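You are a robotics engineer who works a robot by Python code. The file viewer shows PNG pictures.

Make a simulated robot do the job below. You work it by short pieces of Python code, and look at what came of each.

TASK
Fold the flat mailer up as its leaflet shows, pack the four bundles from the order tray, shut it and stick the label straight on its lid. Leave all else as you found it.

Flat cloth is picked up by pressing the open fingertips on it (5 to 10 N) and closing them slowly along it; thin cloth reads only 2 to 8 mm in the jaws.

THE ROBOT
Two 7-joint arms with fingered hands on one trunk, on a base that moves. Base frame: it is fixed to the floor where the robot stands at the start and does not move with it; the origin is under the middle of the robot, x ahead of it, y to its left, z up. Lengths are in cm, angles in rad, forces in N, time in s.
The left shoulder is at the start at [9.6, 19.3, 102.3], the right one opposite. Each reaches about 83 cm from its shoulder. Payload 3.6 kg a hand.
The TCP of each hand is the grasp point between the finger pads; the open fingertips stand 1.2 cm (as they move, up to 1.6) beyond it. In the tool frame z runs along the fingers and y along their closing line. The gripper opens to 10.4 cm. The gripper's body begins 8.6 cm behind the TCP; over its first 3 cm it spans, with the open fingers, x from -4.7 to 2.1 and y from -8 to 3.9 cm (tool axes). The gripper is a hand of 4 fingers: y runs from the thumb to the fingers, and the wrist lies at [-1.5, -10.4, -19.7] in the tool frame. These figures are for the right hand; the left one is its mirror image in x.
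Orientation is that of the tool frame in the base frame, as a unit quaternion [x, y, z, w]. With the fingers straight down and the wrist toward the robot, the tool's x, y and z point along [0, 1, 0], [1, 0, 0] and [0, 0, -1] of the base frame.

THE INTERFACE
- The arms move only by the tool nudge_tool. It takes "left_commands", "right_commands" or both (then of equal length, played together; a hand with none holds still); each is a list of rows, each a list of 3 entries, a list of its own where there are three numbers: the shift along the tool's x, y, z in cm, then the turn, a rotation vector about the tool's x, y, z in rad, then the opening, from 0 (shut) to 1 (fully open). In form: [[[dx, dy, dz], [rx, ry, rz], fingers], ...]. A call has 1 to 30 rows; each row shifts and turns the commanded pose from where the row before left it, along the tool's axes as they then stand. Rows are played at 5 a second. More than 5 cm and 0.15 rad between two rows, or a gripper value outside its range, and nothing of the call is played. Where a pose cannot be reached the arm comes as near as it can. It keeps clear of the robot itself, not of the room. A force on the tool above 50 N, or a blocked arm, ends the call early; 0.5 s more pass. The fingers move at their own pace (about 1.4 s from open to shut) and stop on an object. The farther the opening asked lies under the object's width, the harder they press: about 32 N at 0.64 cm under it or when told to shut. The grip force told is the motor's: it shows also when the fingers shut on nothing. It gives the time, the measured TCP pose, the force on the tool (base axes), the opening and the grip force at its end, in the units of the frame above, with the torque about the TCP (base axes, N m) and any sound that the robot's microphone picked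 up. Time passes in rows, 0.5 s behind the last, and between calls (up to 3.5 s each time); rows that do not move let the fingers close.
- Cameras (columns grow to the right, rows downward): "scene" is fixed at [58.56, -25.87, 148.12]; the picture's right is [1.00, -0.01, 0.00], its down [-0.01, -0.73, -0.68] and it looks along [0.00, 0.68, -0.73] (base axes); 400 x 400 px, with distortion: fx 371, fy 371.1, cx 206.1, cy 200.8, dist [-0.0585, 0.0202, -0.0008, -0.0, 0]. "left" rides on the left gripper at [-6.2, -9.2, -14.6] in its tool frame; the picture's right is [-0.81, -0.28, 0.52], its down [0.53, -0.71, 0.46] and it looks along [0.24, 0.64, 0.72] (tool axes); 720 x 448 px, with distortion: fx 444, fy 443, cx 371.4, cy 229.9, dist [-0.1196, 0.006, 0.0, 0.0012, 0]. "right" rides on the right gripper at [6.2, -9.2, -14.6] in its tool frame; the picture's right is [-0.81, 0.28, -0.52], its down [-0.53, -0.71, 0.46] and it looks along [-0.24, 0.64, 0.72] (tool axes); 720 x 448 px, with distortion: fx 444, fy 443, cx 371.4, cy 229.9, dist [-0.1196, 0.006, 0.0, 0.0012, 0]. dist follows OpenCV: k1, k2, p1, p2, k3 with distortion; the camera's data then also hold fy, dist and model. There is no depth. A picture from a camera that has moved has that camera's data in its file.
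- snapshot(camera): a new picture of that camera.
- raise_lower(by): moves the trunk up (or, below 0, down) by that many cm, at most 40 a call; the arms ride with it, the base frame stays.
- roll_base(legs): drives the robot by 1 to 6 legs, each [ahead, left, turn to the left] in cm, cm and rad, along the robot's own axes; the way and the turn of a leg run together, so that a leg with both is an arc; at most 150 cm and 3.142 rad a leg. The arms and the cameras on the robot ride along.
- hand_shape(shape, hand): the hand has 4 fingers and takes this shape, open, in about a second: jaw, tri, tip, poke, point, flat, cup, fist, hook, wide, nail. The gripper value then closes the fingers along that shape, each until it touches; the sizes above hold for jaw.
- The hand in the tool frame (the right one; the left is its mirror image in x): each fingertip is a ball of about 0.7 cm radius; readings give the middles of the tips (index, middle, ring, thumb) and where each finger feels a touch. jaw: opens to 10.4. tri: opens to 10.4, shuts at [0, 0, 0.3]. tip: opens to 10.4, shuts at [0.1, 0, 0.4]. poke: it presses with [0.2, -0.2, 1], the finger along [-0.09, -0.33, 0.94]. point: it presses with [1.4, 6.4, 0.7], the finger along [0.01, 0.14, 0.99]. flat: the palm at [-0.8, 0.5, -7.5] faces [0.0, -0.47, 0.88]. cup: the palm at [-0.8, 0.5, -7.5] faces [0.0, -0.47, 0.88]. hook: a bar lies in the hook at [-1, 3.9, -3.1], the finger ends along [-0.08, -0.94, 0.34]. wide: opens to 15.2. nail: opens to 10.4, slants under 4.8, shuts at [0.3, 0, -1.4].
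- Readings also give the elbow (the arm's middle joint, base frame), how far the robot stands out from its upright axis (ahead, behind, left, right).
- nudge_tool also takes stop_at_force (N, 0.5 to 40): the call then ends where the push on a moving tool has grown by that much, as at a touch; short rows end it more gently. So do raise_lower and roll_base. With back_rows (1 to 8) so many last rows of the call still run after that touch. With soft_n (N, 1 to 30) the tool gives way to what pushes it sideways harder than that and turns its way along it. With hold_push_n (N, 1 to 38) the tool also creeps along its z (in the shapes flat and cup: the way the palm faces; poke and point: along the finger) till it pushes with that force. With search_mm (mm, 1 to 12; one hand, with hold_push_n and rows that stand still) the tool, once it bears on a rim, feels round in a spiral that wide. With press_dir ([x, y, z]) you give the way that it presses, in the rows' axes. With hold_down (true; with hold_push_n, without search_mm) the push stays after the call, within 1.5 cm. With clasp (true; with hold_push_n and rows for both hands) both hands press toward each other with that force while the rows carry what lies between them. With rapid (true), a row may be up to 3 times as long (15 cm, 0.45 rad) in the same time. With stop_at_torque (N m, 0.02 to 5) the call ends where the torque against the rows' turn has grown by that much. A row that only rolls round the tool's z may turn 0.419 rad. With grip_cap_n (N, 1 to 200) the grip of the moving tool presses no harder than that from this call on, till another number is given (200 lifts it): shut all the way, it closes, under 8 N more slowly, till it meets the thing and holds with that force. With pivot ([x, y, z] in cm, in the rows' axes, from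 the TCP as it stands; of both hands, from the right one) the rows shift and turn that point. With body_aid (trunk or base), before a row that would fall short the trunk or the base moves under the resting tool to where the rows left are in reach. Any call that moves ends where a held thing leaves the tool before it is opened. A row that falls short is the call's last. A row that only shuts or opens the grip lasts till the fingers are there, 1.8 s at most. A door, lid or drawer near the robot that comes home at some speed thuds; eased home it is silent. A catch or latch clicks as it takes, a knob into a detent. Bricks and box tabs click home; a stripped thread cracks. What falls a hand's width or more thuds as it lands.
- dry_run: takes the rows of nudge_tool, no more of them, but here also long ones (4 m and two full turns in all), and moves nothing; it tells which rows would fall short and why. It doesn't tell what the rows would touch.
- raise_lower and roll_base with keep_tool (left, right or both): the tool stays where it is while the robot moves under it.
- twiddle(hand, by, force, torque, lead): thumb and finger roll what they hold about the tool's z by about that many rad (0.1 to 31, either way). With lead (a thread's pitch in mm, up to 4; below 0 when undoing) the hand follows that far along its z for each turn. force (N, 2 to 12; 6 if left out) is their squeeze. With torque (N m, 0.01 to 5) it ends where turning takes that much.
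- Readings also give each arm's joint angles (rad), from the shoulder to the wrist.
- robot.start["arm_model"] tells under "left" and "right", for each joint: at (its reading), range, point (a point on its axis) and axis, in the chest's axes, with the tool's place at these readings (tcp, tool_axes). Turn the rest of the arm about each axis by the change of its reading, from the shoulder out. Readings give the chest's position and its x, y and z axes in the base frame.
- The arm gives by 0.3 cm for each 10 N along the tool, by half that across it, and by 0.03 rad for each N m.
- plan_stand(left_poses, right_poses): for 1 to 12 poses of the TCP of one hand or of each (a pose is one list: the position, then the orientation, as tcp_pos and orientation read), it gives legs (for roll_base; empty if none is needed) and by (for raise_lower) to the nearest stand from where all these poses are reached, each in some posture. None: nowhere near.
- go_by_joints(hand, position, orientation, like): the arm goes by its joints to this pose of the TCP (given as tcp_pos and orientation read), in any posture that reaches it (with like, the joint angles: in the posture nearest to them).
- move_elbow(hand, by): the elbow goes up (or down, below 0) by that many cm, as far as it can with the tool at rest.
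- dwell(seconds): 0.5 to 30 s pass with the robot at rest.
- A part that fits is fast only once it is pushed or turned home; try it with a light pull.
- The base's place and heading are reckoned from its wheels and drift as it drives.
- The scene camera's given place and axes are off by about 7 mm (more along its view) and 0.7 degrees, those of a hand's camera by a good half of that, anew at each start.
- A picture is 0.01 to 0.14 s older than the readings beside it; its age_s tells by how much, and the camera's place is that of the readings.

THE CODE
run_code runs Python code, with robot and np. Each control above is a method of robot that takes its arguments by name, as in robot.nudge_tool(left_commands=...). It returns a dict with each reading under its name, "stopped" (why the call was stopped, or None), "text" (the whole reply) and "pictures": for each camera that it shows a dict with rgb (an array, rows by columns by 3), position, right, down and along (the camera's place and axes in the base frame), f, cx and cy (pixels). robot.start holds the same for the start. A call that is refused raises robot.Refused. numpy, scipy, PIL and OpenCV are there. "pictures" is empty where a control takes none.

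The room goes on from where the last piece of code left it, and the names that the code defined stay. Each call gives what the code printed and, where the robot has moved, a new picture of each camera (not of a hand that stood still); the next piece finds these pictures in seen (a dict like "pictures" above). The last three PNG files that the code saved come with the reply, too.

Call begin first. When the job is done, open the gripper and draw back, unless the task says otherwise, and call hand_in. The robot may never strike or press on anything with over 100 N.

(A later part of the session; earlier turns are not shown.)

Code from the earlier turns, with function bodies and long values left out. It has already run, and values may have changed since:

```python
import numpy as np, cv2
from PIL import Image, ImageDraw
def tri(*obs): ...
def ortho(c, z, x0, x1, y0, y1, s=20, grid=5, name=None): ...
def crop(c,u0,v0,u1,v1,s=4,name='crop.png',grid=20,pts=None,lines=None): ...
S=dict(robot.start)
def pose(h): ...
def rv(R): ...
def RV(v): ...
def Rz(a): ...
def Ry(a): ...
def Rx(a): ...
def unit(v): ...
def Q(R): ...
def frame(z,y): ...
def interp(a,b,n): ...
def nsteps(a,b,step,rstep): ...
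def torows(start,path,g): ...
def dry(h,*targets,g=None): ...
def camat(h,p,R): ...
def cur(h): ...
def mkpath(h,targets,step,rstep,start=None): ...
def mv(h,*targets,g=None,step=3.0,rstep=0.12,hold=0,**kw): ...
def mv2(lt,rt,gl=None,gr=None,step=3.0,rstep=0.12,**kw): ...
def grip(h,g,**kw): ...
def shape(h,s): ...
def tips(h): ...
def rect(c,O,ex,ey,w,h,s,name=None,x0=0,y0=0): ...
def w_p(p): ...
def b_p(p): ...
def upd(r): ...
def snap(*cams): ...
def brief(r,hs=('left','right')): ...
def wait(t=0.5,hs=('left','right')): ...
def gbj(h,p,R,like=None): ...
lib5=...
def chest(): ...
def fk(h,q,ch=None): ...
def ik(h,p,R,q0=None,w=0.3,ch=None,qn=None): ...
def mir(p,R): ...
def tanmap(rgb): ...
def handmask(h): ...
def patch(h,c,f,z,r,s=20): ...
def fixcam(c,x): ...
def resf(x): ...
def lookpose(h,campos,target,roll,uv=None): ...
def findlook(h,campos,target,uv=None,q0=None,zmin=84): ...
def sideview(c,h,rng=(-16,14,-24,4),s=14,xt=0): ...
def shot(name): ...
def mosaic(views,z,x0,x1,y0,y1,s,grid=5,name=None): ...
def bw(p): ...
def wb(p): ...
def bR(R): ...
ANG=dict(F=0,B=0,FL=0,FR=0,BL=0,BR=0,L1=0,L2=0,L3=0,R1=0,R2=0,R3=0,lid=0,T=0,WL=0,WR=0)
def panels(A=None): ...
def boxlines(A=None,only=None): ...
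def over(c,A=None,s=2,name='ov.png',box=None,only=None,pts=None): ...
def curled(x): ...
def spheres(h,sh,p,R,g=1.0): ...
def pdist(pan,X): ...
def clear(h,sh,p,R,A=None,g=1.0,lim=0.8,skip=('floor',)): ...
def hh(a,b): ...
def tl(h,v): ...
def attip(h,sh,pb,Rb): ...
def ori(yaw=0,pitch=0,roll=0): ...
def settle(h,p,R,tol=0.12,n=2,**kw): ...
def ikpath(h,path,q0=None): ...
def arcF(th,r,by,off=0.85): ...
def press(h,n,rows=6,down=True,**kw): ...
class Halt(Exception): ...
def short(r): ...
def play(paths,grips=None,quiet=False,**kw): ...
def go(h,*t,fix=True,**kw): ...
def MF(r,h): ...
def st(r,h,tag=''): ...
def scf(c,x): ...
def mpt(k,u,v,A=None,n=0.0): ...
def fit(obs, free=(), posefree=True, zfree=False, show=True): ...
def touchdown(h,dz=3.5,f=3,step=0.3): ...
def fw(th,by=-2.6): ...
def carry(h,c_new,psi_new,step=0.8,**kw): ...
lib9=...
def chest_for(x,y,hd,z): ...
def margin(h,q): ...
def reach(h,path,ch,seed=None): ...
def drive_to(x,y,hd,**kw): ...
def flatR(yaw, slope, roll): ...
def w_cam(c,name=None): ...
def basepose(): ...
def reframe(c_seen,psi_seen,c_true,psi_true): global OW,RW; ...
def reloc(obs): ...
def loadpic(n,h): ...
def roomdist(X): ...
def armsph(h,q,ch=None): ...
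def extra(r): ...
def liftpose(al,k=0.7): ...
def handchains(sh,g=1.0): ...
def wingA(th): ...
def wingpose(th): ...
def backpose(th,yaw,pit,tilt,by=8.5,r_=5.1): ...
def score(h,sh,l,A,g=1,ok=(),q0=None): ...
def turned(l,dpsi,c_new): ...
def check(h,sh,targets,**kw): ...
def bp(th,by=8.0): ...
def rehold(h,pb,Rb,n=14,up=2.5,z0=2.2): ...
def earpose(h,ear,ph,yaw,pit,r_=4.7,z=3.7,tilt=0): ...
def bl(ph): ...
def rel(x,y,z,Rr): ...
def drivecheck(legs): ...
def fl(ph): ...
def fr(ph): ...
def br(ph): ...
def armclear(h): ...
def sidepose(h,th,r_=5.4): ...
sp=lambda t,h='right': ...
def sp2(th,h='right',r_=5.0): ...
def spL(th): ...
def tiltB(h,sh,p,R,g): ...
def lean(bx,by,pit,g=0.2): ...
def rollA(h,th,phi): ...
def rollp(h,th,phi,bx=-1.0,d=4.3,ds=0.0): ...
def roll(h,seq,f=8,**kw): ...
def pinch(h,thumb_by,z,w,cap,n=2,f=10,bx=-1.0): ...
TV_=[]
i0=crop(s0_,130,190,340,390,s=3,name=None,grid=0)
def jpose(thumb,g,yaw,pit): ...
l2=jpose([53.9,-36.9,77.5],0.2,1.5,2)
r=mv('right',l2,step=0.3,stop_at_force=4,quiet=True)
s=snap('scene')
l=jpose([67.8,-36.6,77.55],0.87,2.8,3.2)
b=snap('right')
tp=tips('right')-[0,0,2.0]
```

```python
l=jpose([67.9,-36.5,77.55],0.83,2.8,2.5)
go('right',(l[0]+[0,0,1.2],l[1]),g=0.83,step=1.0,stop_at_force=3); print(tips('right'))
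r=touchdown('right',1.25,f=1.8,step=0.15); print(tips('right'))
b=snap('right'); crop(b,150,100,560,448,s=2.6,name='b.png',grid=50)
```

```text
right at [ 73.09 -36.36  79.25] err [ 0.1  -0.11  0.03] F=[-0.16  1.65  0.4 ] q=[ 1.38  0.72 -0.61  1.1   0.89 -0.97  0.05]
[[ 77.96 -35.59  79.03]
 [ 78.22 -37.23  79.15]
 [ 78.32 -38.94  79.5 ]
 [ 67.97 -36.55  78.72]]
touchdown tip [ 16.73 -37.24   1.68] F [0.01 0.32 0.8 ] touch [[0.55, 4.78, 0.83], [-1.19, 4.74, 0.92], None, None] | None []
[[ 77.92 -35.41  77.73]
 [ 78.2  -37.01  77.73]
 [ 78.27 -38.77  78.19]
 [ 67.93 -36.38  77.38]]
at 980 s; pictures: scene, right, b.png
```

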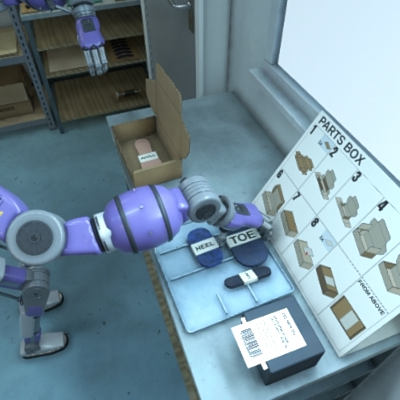

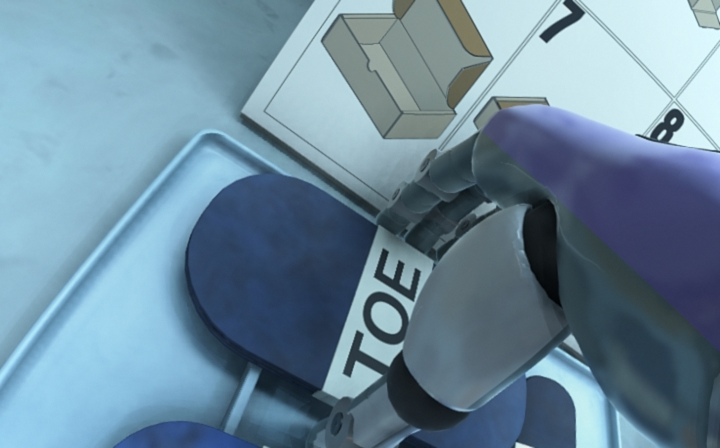

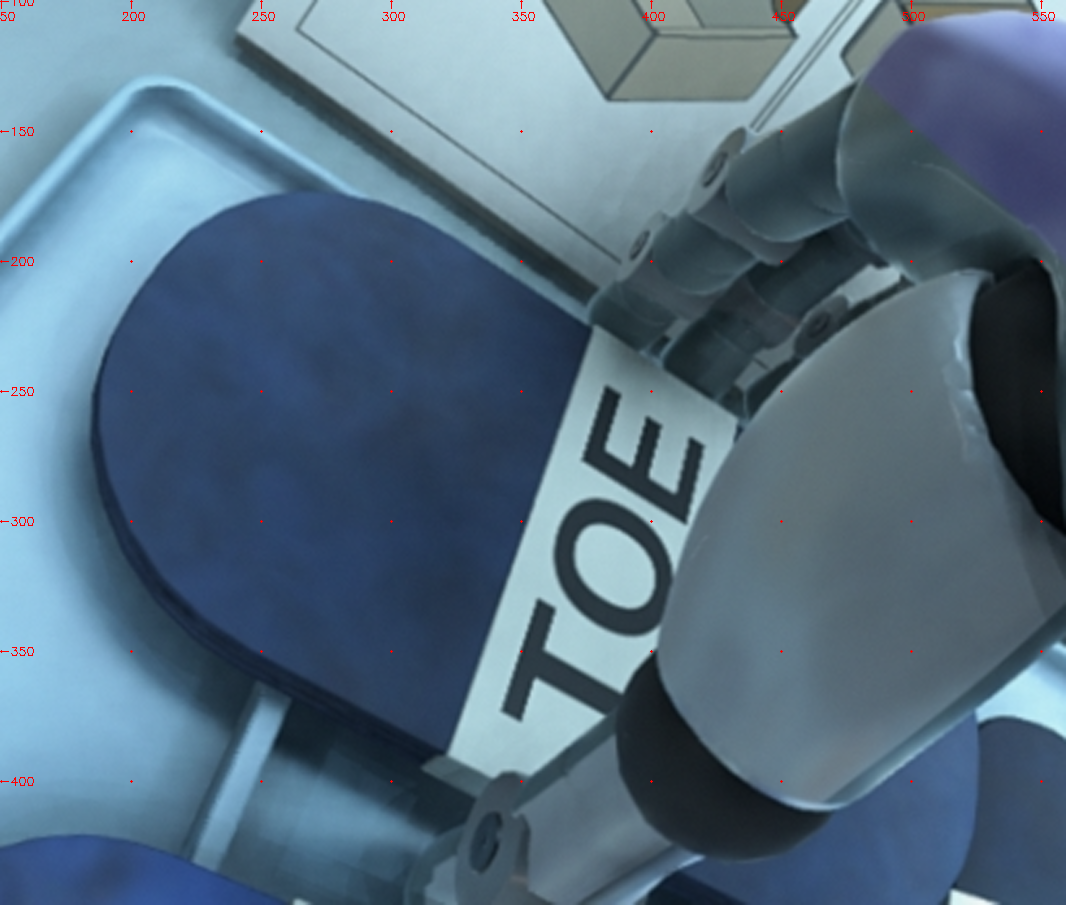

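```python
p,R=pose('right')
r=mv('right',(p+[0,0,0.3],R),step=0.15,quiet=True); st(r,'right','up'); print(tips('right'))
r=grip('right',0.6,grip_cap_n=7); r=grip('right',0.6,grip_cap_n=10); print(tips('right'))
p,R=pose('right')
r=mv('right',(p+[0,0,0.8],R),step=0.25,quiet=True); st(r,'right','lift'); print(r['right_gripper_width'],r['right_grasp_force'],r['right_fingertips'])
b=snap('right'); crop(b,150,100,560,448,s=2.6,name='b.png',grid=50)
```

```text
up tip [ 16.8  -37.38   1.76] F [-0.66  0.23  0.5 ] touch None | None []
[[ 77.99 -35.55  77.81]
 [ 78.18 -37.27  77.91]
 [ 78.37 -38.97  78.36]
 [ 68.03 -36.57  77.59]]
t=981.6 stop=None
  right p=[ 73.16 -36.36  78.14] F=[ 0.2   0.57 -0.7 ] T=[-0.01  0.    0.  ] w=7.68 gf=7.1
  ! left_mean force: [0.08, -0.15, 0.03]
  ! right_mean force: [0.31, 0.12, 0.08]
  ! right_touch: [[0.57, 4.09, 0.42], [-1.15, 3.94, 0.42], [-2.8, 3.92, 0.31], [0.07, -4.1, 0.28]]
  ! stops so far: 1
t=982.1 stop=None
  right p=[ 73.16 -36.38  78.14] F=[0.1 0.6 0.8] T=[ 0.01 -0.01 -0.01] w=7.49 gf=9.5
  ! left_mean force: [-0.11, -0.23, -0.29]
  ! right_mean force: [0.13, -0.11, 0.57]
  ! right_touch: [[0.64, 3.86, 0.42], [-1.06, 3.92, 0.36], [-2.79, 3.89, 0.24], [-0.01, -4.04, 0.33]]
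  ! stops so far: 1
[[ 77.5  -35.53  77.92]
 [ 77.57 -37.28  78.01]
 [ 77.7  -38.97  78.36]
 [ 68.6  -36.47  77.69]]
lift tip [ 16.34 -37.23   2.76] F [ 0.05 -0.76  0.1 ] touch [[0.61, 3.95, 0.44], [-1.06, 3.89, 0.34], [-2.88, 3.91, 0.31], [0.02, -4.1, 0.31]] | None []
7.45 10.2 [[0.65, 4.36, 0.42], [-1.1, 4.36, 0.32], [-2.79, 4.43, -0.04], [0.12, -4.57, 0.25]]
at 983 s; pictures: scene, right, b.png
```

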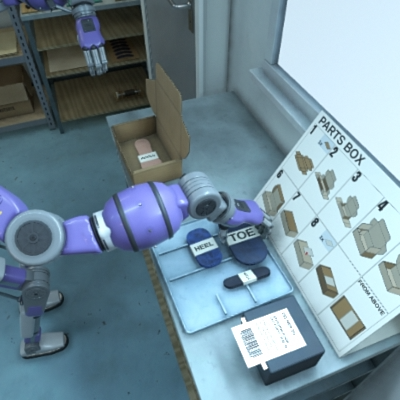

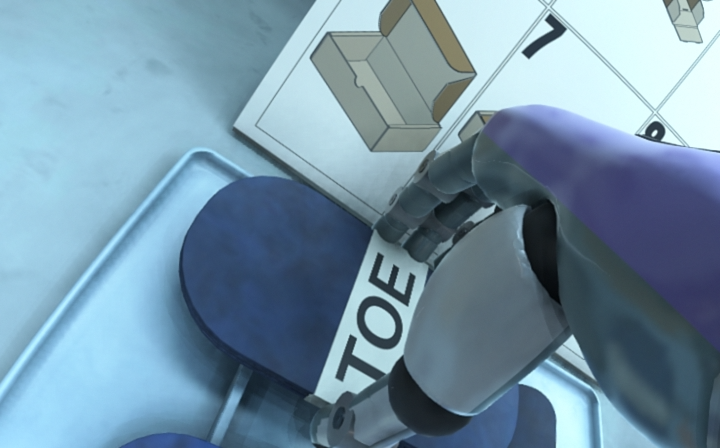

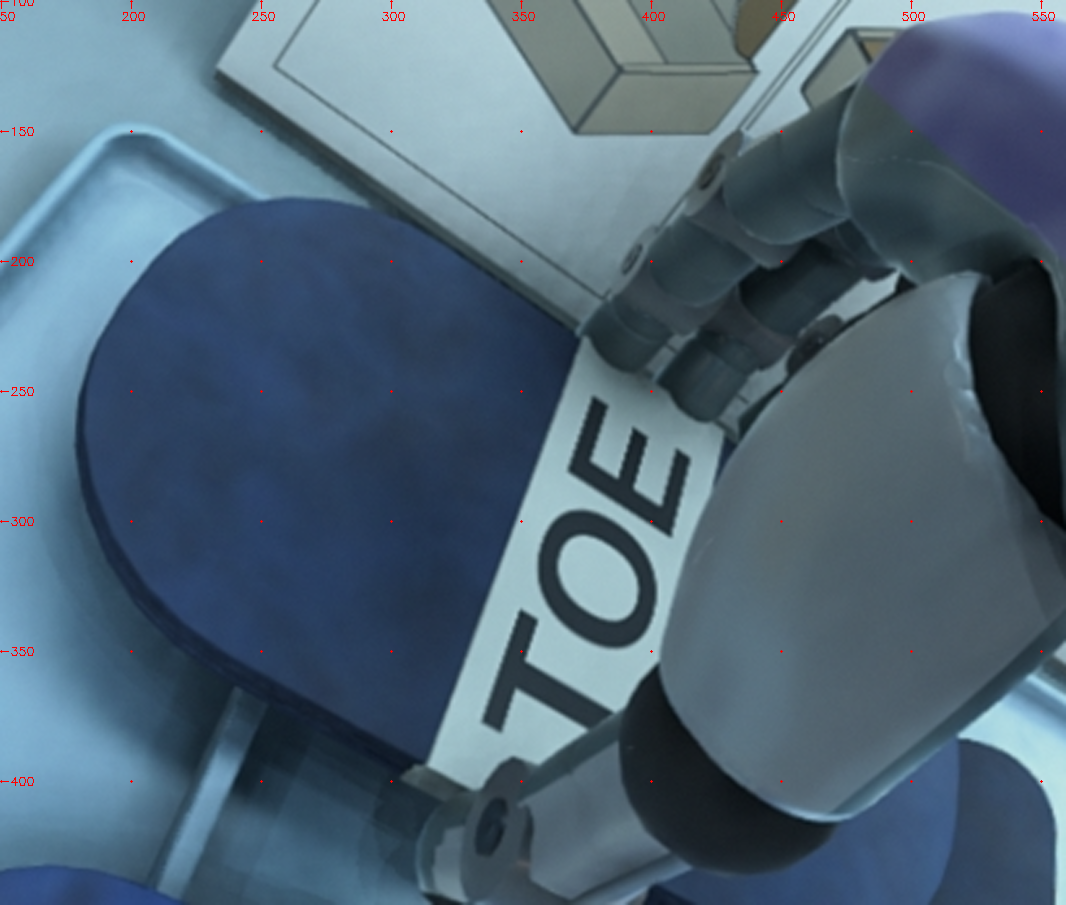

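```python
p,R=pose('right')
go('right',(p+[-0.5,0,3],R),(np.r_[p[0]-6,p[1],85.5],R),step=1.2)
Rp=bR(ori(0,2.5))
T=[(bw([-1,-25,10]),Rp),(bw([-1,0.4,10]),Rp)]
check('right','jaw',T,A=dict(ANG),g=0.75,lim=1.0)
r=go('right',*T,step=1.8,stop_at_force=5); print(r['right_touch'],r['right_gripper_width'])
go('right',(bw([-0.3,0.4,7.5]),Rp),(bw([-0.3,0.4,3.8]),Rp),step=1.0,stop_at_force=3)
r=touchdown('right',2.0,f=2,step=0.2); print(wb(tips('right')))
b=snap('right'); over(b,dict(ANG),s=2,name='b.png')
```

```text
right at [ 67.31 -36.06  85.63] err [0.12 0.2  0.13] F=[ 0.71 -0.99 -0.3 ] q=[ 1.28  0.95 -0.55  1.52  0.93 -1.12  0.26]
check right n=17 reach err 0.00 margin 0.25 qend [ 1.37  0.29 -0.96  1.96  0.31 -1.75  0.98] {}
  right at [57.46  0.8  86.06] err [-0.03 -0.04  0.01] F=[-0.34  0.54 -1.1 ] q=[ 1.38  0.29 -0.97  1.96  0.32 -1.75  0.98]
[[0.57, 4.0, 0.39], [-0.98, 3.85, 0.31], [-2.82, 3.86, 0.28], [-0.02, -4.01, 0.44]] 7.73
  right at [58.1   0.96 79.88] err [-0.08  0.07  0.03] F=[-0.34  0.23 -0.3 ] q=[ 1.29  0.32 -1.03  1.87  0.23 -1.58  1.01]
touchdown tip [4.07 1.1  1.83] F [ 1.06 -0.9   2.9 ] touch [[0.61, 4.02, 0.38], [-1.13, 3.84, 0.4], [-2.78, 3.94, 0.24], [-0.01, -3.96, 0.32]] | None []
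[[ 4.07  1.1   1.83]
 [ 4.18 -0.62  1.8 ]
 [ 4.1  -2.34  2.07]
 [-4.88  0.45  1.35]]
at 1009 s; pictures: scene, right, b.png
```

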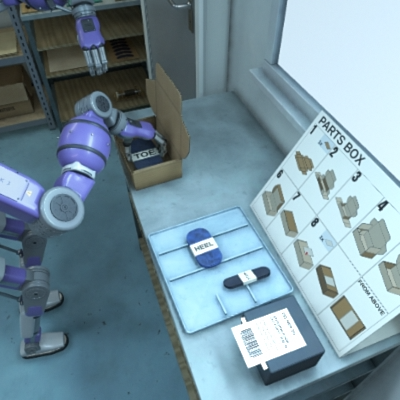

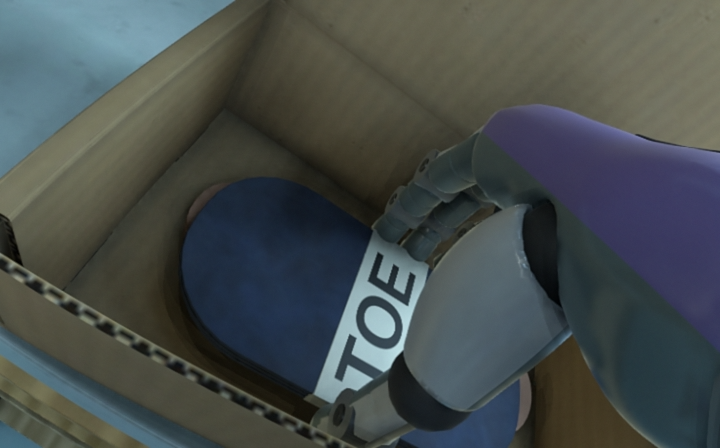

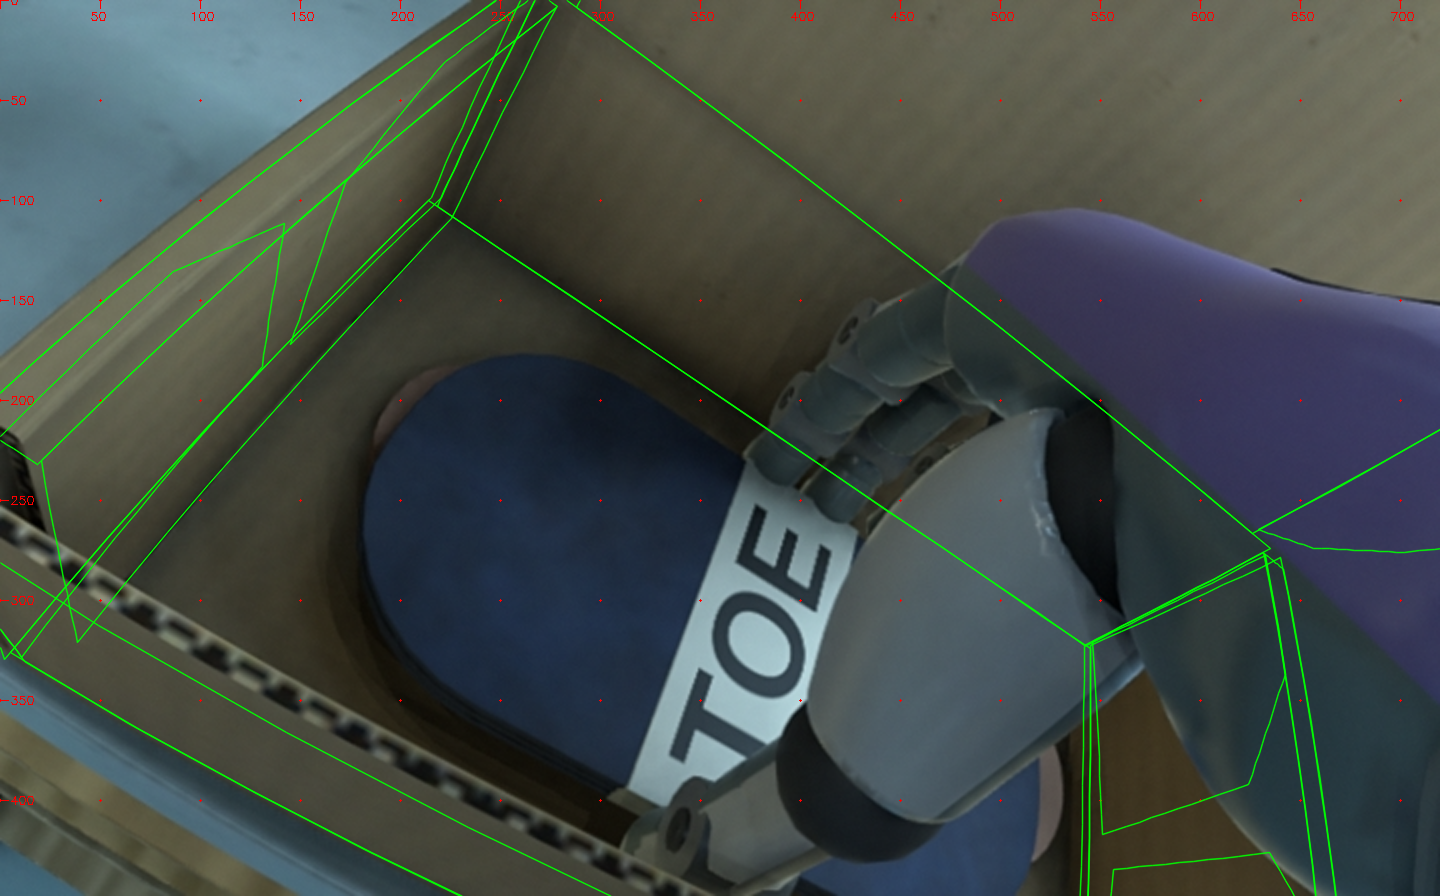

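```python
ANG['F']=86.5
p,R=pose('right')
r=play({'right':[(p+[0,0,0.05],R)]*3},{'right':[0.84]*3},quiet=True); st(r,'right','open')
go('right',(p+[-0.1,0,3],R),(bw([-0.7,0.4,11]),R),step=1.2,stop_at_force=4)
b=snap('right'); over(b,dict(ANG),s=1.5,name='b.png')
l=jpose([59.6,-36,83.5],0.7,4.5,0)
go('right',(bw([-0.7,-20,11]),R),l,g=0.7,stop_at_force=6)
TV_.append(snap('right'))
ortho(TV_[-1],77.95,52,82,-58,-24,s=32,name='o2.png',grid=2)
```

```text
open tip [4.83 1.2  1.81] F [-0.08 -0.15  0.34] touch None | None []
  right at [57.81  0.78 87.15] err [ 0.02 -0.08  0.1 ] F=[ 0.53 -0.29  0.1 ] q=[ 1.39  0.29 -0.95  1.96  0.34 -1.76  0.97]
  right at [ 64.06 -35.57  83.74] err [ 0.04  0.09 -0.01] F=[0.16 0.16 0.  ] q=[ 1.18  1.   -0.53  1.61  0.96 -1.14  0.27]
at 1032 s; pictures: scene, right, b.png, o2.png
```

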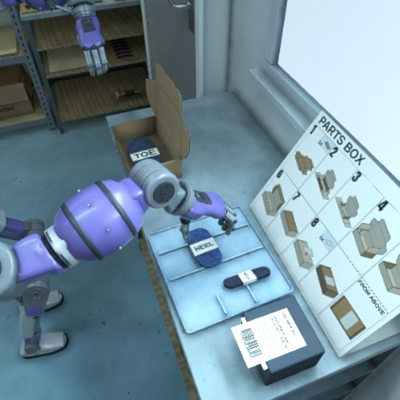

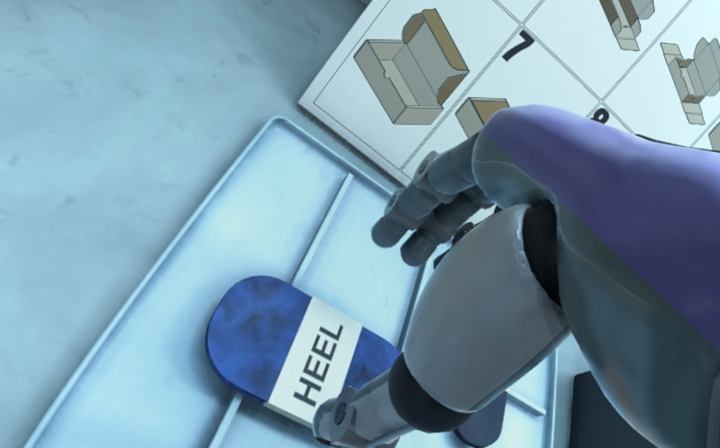

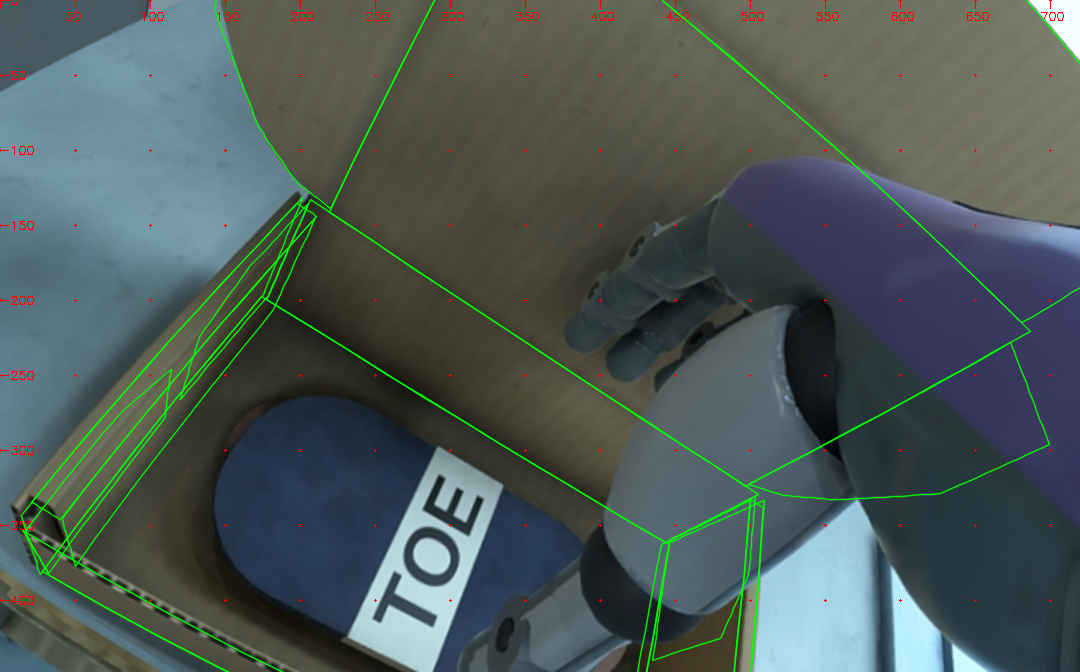

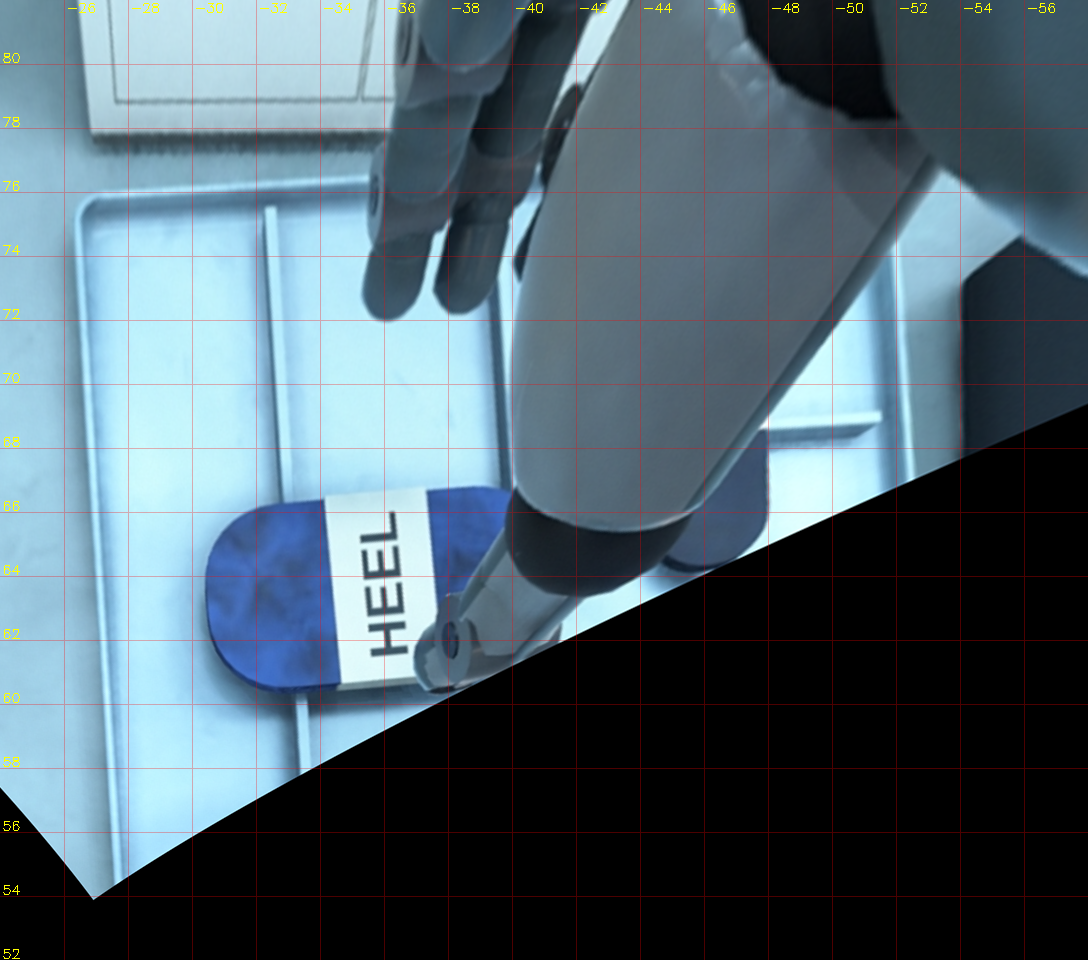

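```python
Rg=ori(5,0); G=np.array([63.75,-35.7,77.9])
go('right',(G+[0,0,2],Rg),g=0.68,step=1.5,stop_at_force=3)
go('right',(G,Rg),step=0.4,stop_at_force=2.5); print(tips('right'))
r=grip('right',0.4,grip_cap_n=7); r=grip('right',0.4,grip_cap_n=10)
p,R=pose('right')
r=mv('right',(p+[0,0,0.9],R),step=0.3,quiet=True); st(r,'right','lift'); print(r['right_gripper_width'],r['right_grasp_force'],r['right_fingertips'])
b=snap('right'); crop(b,150,100,560,448,s=2.0,name='b.png',grid=50)
```

```text
right at [ 63.79 -35.77  79.83] err [ 0.04 -0.07 -0.07] F=[ 0.66 -0.23  0.1 ] q=[ 1.12  0.99 -0.56  1.58  0.93 -1.03  0.26]
  right at [ 63.78 -35.59  77.89] err [ 0.03  0.11 -0.01] F=[ 0.22 -0.29  0.5 ] q=[ 1.1   0.97 -0.56  1.54  0.93 -0.99  0.24]
[[ 67.95 -34.69  77.51]
 [ 68.22 -36.33  77.42]
 [ 68.34 -38.02  77.79]
 [ 59.53 -35.98  77.61]]
t=1038.5 stop=None
  right p=[ 63.77 -35.59  77.89] F=[-0.17 -0.79 -0.6 ] T=[-0.04 -0.02 -0.01] w=5.36 gf=7.0
  ! left_mean force: [0.06, 0.02, -0.08]
  ! right_mean force: [-0.2, -0.22, 0.08]
  ! right_touch: [[0.6, 2.81, 0.38], [-1.07, 2.63, 0.33], [-2.75, 2.74, 0.0], [0.05, -2.97, 0.39]]
  ! stops so far: 1
t=1039.0 stop=None
  right p=[ 63.77 -35.59  77.89] F=[ 0.47 -0.17  0.4 ] T=[ 0.01 -0.03  0.  ] w=5.24 gf=9.9
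  ! left_mean force: [-0.04, 0.14, 0.27]
  ! right_mean force: [0.14, -0.35, 0.24]
  ! right_touch: [[0.61, 2.85, 0.42], [-1.12, 2.85, 0.4], [-2.85, 2.72, -0.05], [-0.02, -3.06, 0.31]]
  ! stops so far: 1
lift tip [  6.02 -35.85   2.32] F [-0.31  0.32  0.3 ] touch [[0.64, 2.78, 0.34], [-1.07, 2.69, 0.37], [-2.74, 2.69, 0.08], [-0.06, -2.89, 0.3]] | None []
5.24 10.0 [[0.52, 3.24, 0.4], [-1.09, 3.27, 0.35], [-2.79, 3.29, -0.08], [0.0, -3.53, 0.34]]
at 1040 s; pictures: scene, right, b.png
```

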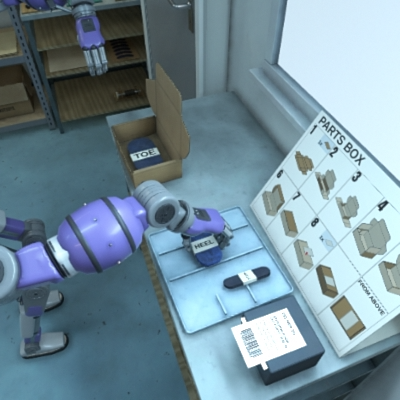

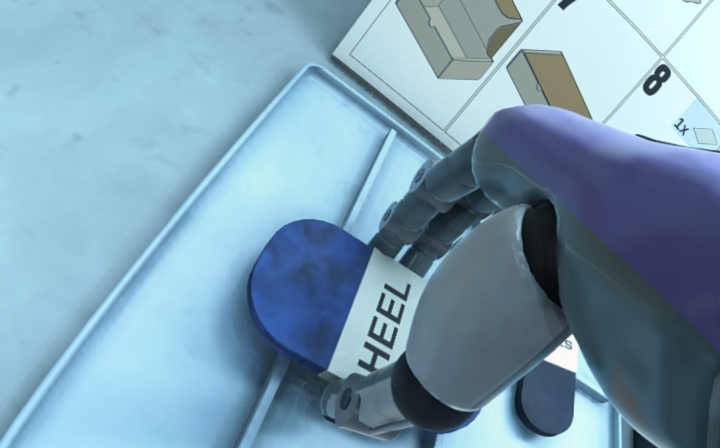

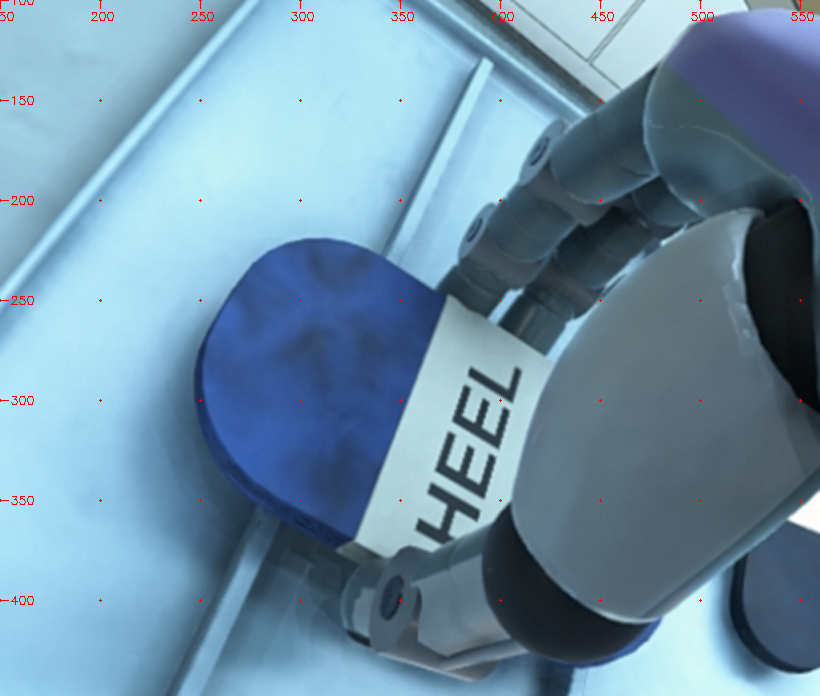

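```python
p,R=pose('right')
go('right',(np.r_[p[0]-2,p[1],85.5],R),step=1.5)
Rp=bR(ori(0,0))
r=go('right',(bw([-0.5,-22,10]),Rp),(bw([-0.3,0.4,10]),Rp),step=2.0,stop_at_force=5); print(r['right_touch'],r['right_gripper_width'])
go('right',(bw([0.0,0.4,4.2]),Rp),step=1.0,stop_at_force=3)
r=touchdown('right',1.8,f=1.8,step=0.2); print(wb(tips('right')))
p,R=pose('right')
go('right',(p+[0,0,0.2],R),step=0.2,fix=False)
r=play({'right':[(p+[0,0,0.2],R)]*3},{'right':[0.64]*3},quiet=True); st(r,'right','open')
go('right',(p+[-0.1,0,3],R),(bw([-0.7,0.4,11]),R),step=1.2,stop_at_force=4)
b=snap('right'); over(b,dict(ANG),s=1.5,name='b.png')
Rg=ori(93,0); G=np.array([70.2,-46.5,86.])
T=[(bw([-0.7,-20,11]),R),(np.array([64,-40,88.]),ori(50,0)),(G,Rg)]
check('right','jaw',T,A=dict(ANG),g=0.5,lim=1.5); dry('right',*T,(G-[0,0,8.5],Rg))
```

```text
right at [ 62.03 -35.59  85.48] err [ 0.07  0.01 -0.02] F=[-0.44  0.26 -1.  ] q=[ 1.14  1.08 -0.5   1.72  1.01 -1.15  0.3 ]
  right at [58.23  0.94 86.08] err [0.04 0.05 0.03] F=[-0.45 -0.69  0.2 ] q=[ 1.4   0.28 -0.95  1.91  0.36 -1.76  0.96]
[[0.65, 2.7, 0.37], [-1.11, 2.73, 0.3], [-2.84, 2.72, -0.03], [-0.01, -3.12, 0.31]] 5.26
  right at [58.46  0.91 80.12] err [-0.03 -0.01 -0.13] F=[-0.96 -0.62 -0.3 ] q=[ 1.31  0.3  -1.01  1.83  0.29 -1.6   0.98]
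  !! ["stopped in row 8 (right hand): the force on the tool changed by as much as was asked; the commanded pose now lies on the row's line, as far along as the tool got"]
touchdown tip [3.1  1.03 2.66] F [-0.18 -1.42  0.1 ] touch [[0.66, 2.7, 0.43], [-0.98, 2.67, 0.29], [-2.82, 2.78, 0.05], [0.05, -3.18, 0.43]] | stopped in row 8 (right hand): the force on the tool changed by as much as was asked; the commanded pose now lies on the row's line, as far along as the tool got 
[[ 3.1   1.03  2.66]
 [ 3.06 -0.53  2.86]
 [ 3.21 -2.36  3.19]
 [-3.61  0.43  2.77]]
  right at [58.54  1.05 79.3 ] err [ 0.13  0.11 -0.06] F=[ 0.   0.  -0.3] q=[ 1.3   0.3  -1.02  1.82  0.27 -1.58  0.98]
open tip [3.75 0.87 3.01] F [-0.2   0.16 -0.17] touch None | None []
  right at [57.74  0.82 87.01] err [-0.05 -0.04 -0.04] F=[-1.32  0.78  0.7 ] q=[ 1.4   0.27 -0.93  1.93  0.36 -1.78  0.95]
check right n=24 reach err 11.33 margin 0.16 qend [ 1.93  0.64 -0.71  0.19  1.35 -1.72 -2.07] {}
Traceback (most recent call last):
  File "code164", line 14, in <module>
    check('right','jaw',T,A=dict(ANG),g=0.5,lim=1.5); dry('right',*T,(G-[0,0,8.5],Rg))
    ~~~~~^^^^^^^^^^^^^^^^^^^^^^^^^^^^^^^^^^^^^^^^^^^
  File "code69", line 8, in check
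    if float(t.split('reach err ')[1].split()[0])>0.6: raise Halt('out of reach')
                                                       ^^^^^^^^^^^^^^^^^^^^^^^^^^
Halt: out of reach
at 1068 s; pictures: scene, right, b.png
```

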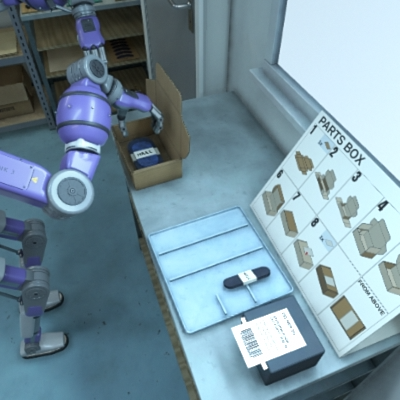

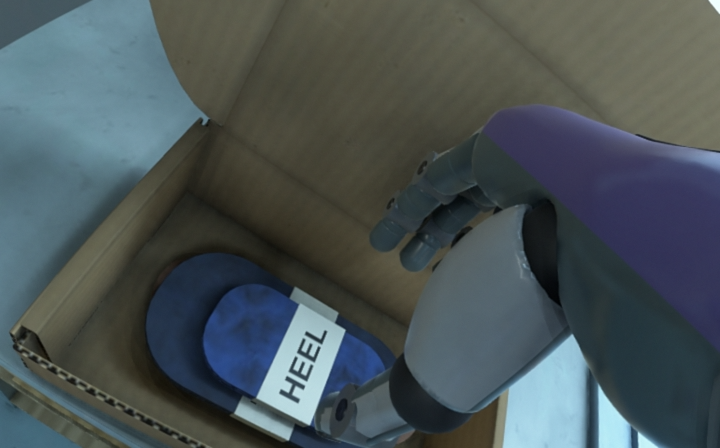

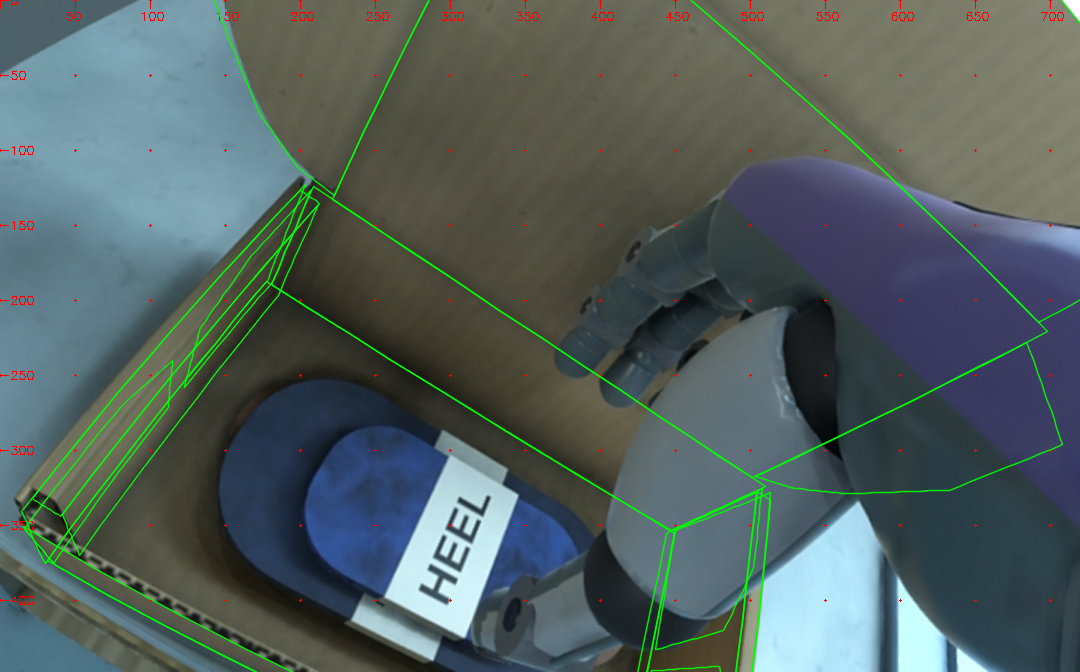

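```python
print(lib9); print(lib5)
for base_ in ((5.5,0,0),(10,-8,0),(11,-12,0),(10,-4,-10),(10,-6,-15)):
    for yaw in (93,-87):
        print(base_,yaw,end=' ')
        ch_=chest_for(base_[0],base_[1],base_[2]) if False else None
        print()
        break
    break
```

```text
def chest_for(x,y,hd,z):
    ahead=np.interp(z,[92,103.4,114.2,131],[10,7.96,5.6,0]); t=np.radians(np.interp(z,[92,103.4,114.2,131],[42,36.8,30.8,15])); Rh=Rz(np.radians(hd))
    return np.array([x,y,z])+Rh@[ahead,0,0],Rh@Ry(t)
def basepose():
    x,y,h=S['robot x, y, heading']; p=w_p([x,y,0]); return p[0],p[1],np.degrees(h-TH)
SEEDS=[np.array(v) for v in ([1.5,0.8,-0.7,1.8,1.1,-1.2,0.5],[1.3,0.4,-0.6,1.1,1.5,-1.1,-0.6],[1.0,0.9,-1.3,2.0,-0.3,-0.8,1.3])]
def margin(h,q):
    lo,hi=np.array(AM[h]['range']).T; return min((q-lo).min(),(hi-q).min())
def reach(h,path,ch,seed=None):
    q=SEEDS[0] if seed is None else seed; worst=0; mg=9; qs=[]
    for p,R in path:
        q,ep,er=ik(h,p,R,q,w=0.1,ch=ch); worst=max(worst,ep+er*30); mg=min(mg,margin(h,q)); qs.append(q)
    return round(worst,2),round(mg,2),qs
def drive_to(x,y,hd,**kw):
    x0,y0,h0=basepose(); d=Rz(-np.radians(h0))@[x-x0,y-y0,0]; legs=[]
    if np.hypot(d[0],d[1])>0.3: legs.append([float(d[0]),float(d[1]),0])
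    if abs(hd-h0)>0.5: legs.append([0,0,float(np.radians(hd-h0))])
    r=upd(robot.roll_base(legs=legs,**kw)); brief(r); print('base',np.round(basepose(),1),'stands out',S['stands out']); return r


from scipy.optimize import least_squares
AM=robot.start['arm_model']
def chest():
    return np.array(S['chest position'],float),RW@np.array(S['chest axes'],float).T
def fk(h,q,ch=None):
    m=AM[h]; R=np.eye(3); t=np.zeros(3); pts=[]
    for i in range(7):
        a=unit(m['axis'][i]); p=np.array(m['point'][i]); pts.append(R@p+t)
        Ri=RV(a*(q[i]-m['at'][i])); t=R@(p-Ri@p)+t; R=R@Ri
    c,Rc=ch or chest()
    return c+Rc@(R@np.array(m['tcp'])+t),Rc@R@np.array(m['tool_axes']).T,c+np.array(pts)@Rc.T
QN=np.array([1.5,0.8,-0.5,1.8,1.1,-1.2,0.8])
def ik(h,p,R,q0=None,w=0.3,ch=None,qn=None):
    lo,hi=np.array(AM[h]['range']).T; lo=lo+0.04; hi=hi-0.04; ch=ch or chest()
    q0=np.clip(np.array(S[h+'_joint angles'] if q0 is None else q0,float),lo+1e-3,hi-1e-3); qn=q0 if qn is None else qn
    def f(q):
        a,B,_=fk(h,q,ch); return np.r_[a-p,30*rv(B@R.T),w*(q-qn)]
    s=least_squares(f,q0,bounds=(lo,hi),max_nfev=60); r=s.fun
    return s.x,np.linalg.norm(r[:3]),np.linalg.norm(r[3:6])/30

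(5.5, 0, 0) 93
at 1068 s; pictures: none, as the robot has not moved
```

```python
print(S['chest position'],S['stands out'])
for base_ in ((5.5,0,0),(10,-8,0),(11,-12,0),(10,-4,-10),(10,-6,-15),(12,-16,0),(12,-22,0)):
    ch_=chest_for(*base_,113.6)
    for yaw in (93,-87):
        G=np.array([70.4,-46.3,77.6])
        path=[(np.array([60,-30,88.]),ori(0,0)),(np.array([64,-40,88.]),ori(yaw/2,0)),(G+[0,0,7],ori(yaw,0)),(G,ori(yaw,0))]
        w_,m_,qs=reach('right',path,ch_,seed=np.array([1.2,1.0,-0.55,1.6,0.95,-1.1,0.3]))
        print(base_,yaw,w_,m_,qs[-1].round(2),end=' | ')
    w_,m_,qs=reach('right',[(bw([-0.3,0,10]),bR(ori(0,0))),(bw([0,0,4]),bR(ori(0,0)))],ch_,seed=np.array(S['right_joint angles'])); print('place',w_,m_,qs[0].round(2))
```

```text
[ 11.56   0.26 113.29] [59.7, 27.2, 54.8, 32.1]
(5.5, 0, 0) 93 13.05 0.16 [ 1.79  0.62 -0.8   0.19  1.49 -1.57 -2.13] | (5.5, 0, 0) -87 0.0 0.4 [ 1.68  0.43 -0.74  0.44  0.19 -1.38  1.5 ] | place 0.0 0.26 [ 1.38  0.28 -0.94  1.9   0.35 -1.74  0.95]
(10, -8, 0) 93 4.39 0.16 [ 1.78  0.55 -0.85  0.19  1.56 -1.62 -2.06] | (10, -8, 0) -87 0.0 0.06 [ 1.4   0.53 -0.67  1.13  0.18 -1.79  1.68] | place 0.0 0.15 [ 1.39  0.07 -1.07  1.87  0.24 -1.86  1.08]
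(11, -12, 0) 93 1.46 0.16 [ 1.75  0.48 -0.59  0.19  1.31 -1.65 -2.02] | (11, -12, 0) -87 0.0 0.04 [ 1.53  0.62 -1.04  1.23  0.48 -1.82  1.93] | place 0.0 0.14 [ 1.41 -0.04 -1.11  1.78  0.21 -1.87  1.12]
(10, -4, -10) 93 9.28 0.16 [ 1.82  0.4  -0.89  0.19  1.52 -1.58 -2.08] | (10, -4, -10) -87 0.0 0.23 [ 1.58  0.31 -0.77  0.79  0.14 -1.6   1.59] | place 0.0 0.22 [ 1.41  0.01 -1.11  1.83  0.28 -1.78  0.99]
(10, -6, -15) 93 9.84 0.16 [ 1.83  0.27 -0.89  0.19  1.5  -1.55 -2.04] | (10, -6, -15) -87 0.0 0.24 [ 1.65  0.13 -0.83  0.62  0.13 -1.55  1.6 ] | place 0.0 0.28 [ 1.47 -0.12 -1.21  1.7   0.32 -1.72  1.03]
(12, -16, 0) 93 0.0 0.23 [ 1.58  0.54 -0.58  0.58  1.39 -1.67 -1.77] | (12, -16, 0) -87 0.0 0.04 [ 1.66  0.62 -1.3   1.31  0.68 -1.83  2.13] | place 0.01 0.16 [ 1.49 -0.12 -1.22  1.68  0.27 -1.85  1.23]
(12, -22, 0) 93 0.0 0.14 [ 1.48  0.51 -0.56  0.83  1.38 -1.63 -1.57] | (12, -22, 0) -87 0.0 0.04 [ 1.77  0.51 -1.49  1.29  0.82 -1.83  2.28] | place 0.0 0.07 [ 1.46 -0.33 -1.18  1.43  0.15 -1.79  1.18]
at 1068 s; pictures: none, as the robot has not moved
```

```python
R=pose('right')[1]
Rg=ori(-87,9); G=np.array([70.4,-46.3,77.9])
T=[(bw([-0.7,-20,11]),R),(np.array([62,-42,87.]),ori(-30,5)),(G+[-2,0,8],Rg)]
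check('right','jaw',T,A=dict(ANG),g=0.5,lim=1.5); dry('right',*T,(G,Rg))
go('right',*T[:2],g=0.45,stop_at_force=6); v0=snap('right')
go('right',T[2],stop_at_force=6); v1=snap('right')
crop(v0,200,100,620,448,s=2.6,name='v0.png',grid=50); crop(v1,150,100,570,448,s=2.6,name='v1.png',grid=50)
ortho(v1,77.6,60,80,-56,-38,s=45,name='o2.png',grid=2)
```

```text
check right n=26 reach err 0.00 margin 0.23 qend [ 1.55  0.57 -0.59  1.01 -0.01 -1.77  1.46] {}
  right at [ 61.89 -42.06  86.95] err [-0.11 -0.06 -0.05] F=[-0.38  0.13  0.7 ] q=[ 1.07  1.08 -0.41  1.79  0.61 -1.34  0.92]
  right at [ 68.52 -46.3   85.93] err [0.12 0.   0.03] F=[-0.75  0.58  0.7 ] q=[ 1.55  0.56 -0.58  0.99 -0.02 -1.76  1.46]
at 1092 s; pictures: scene, right, v0.png, v1.png, o2.png
```

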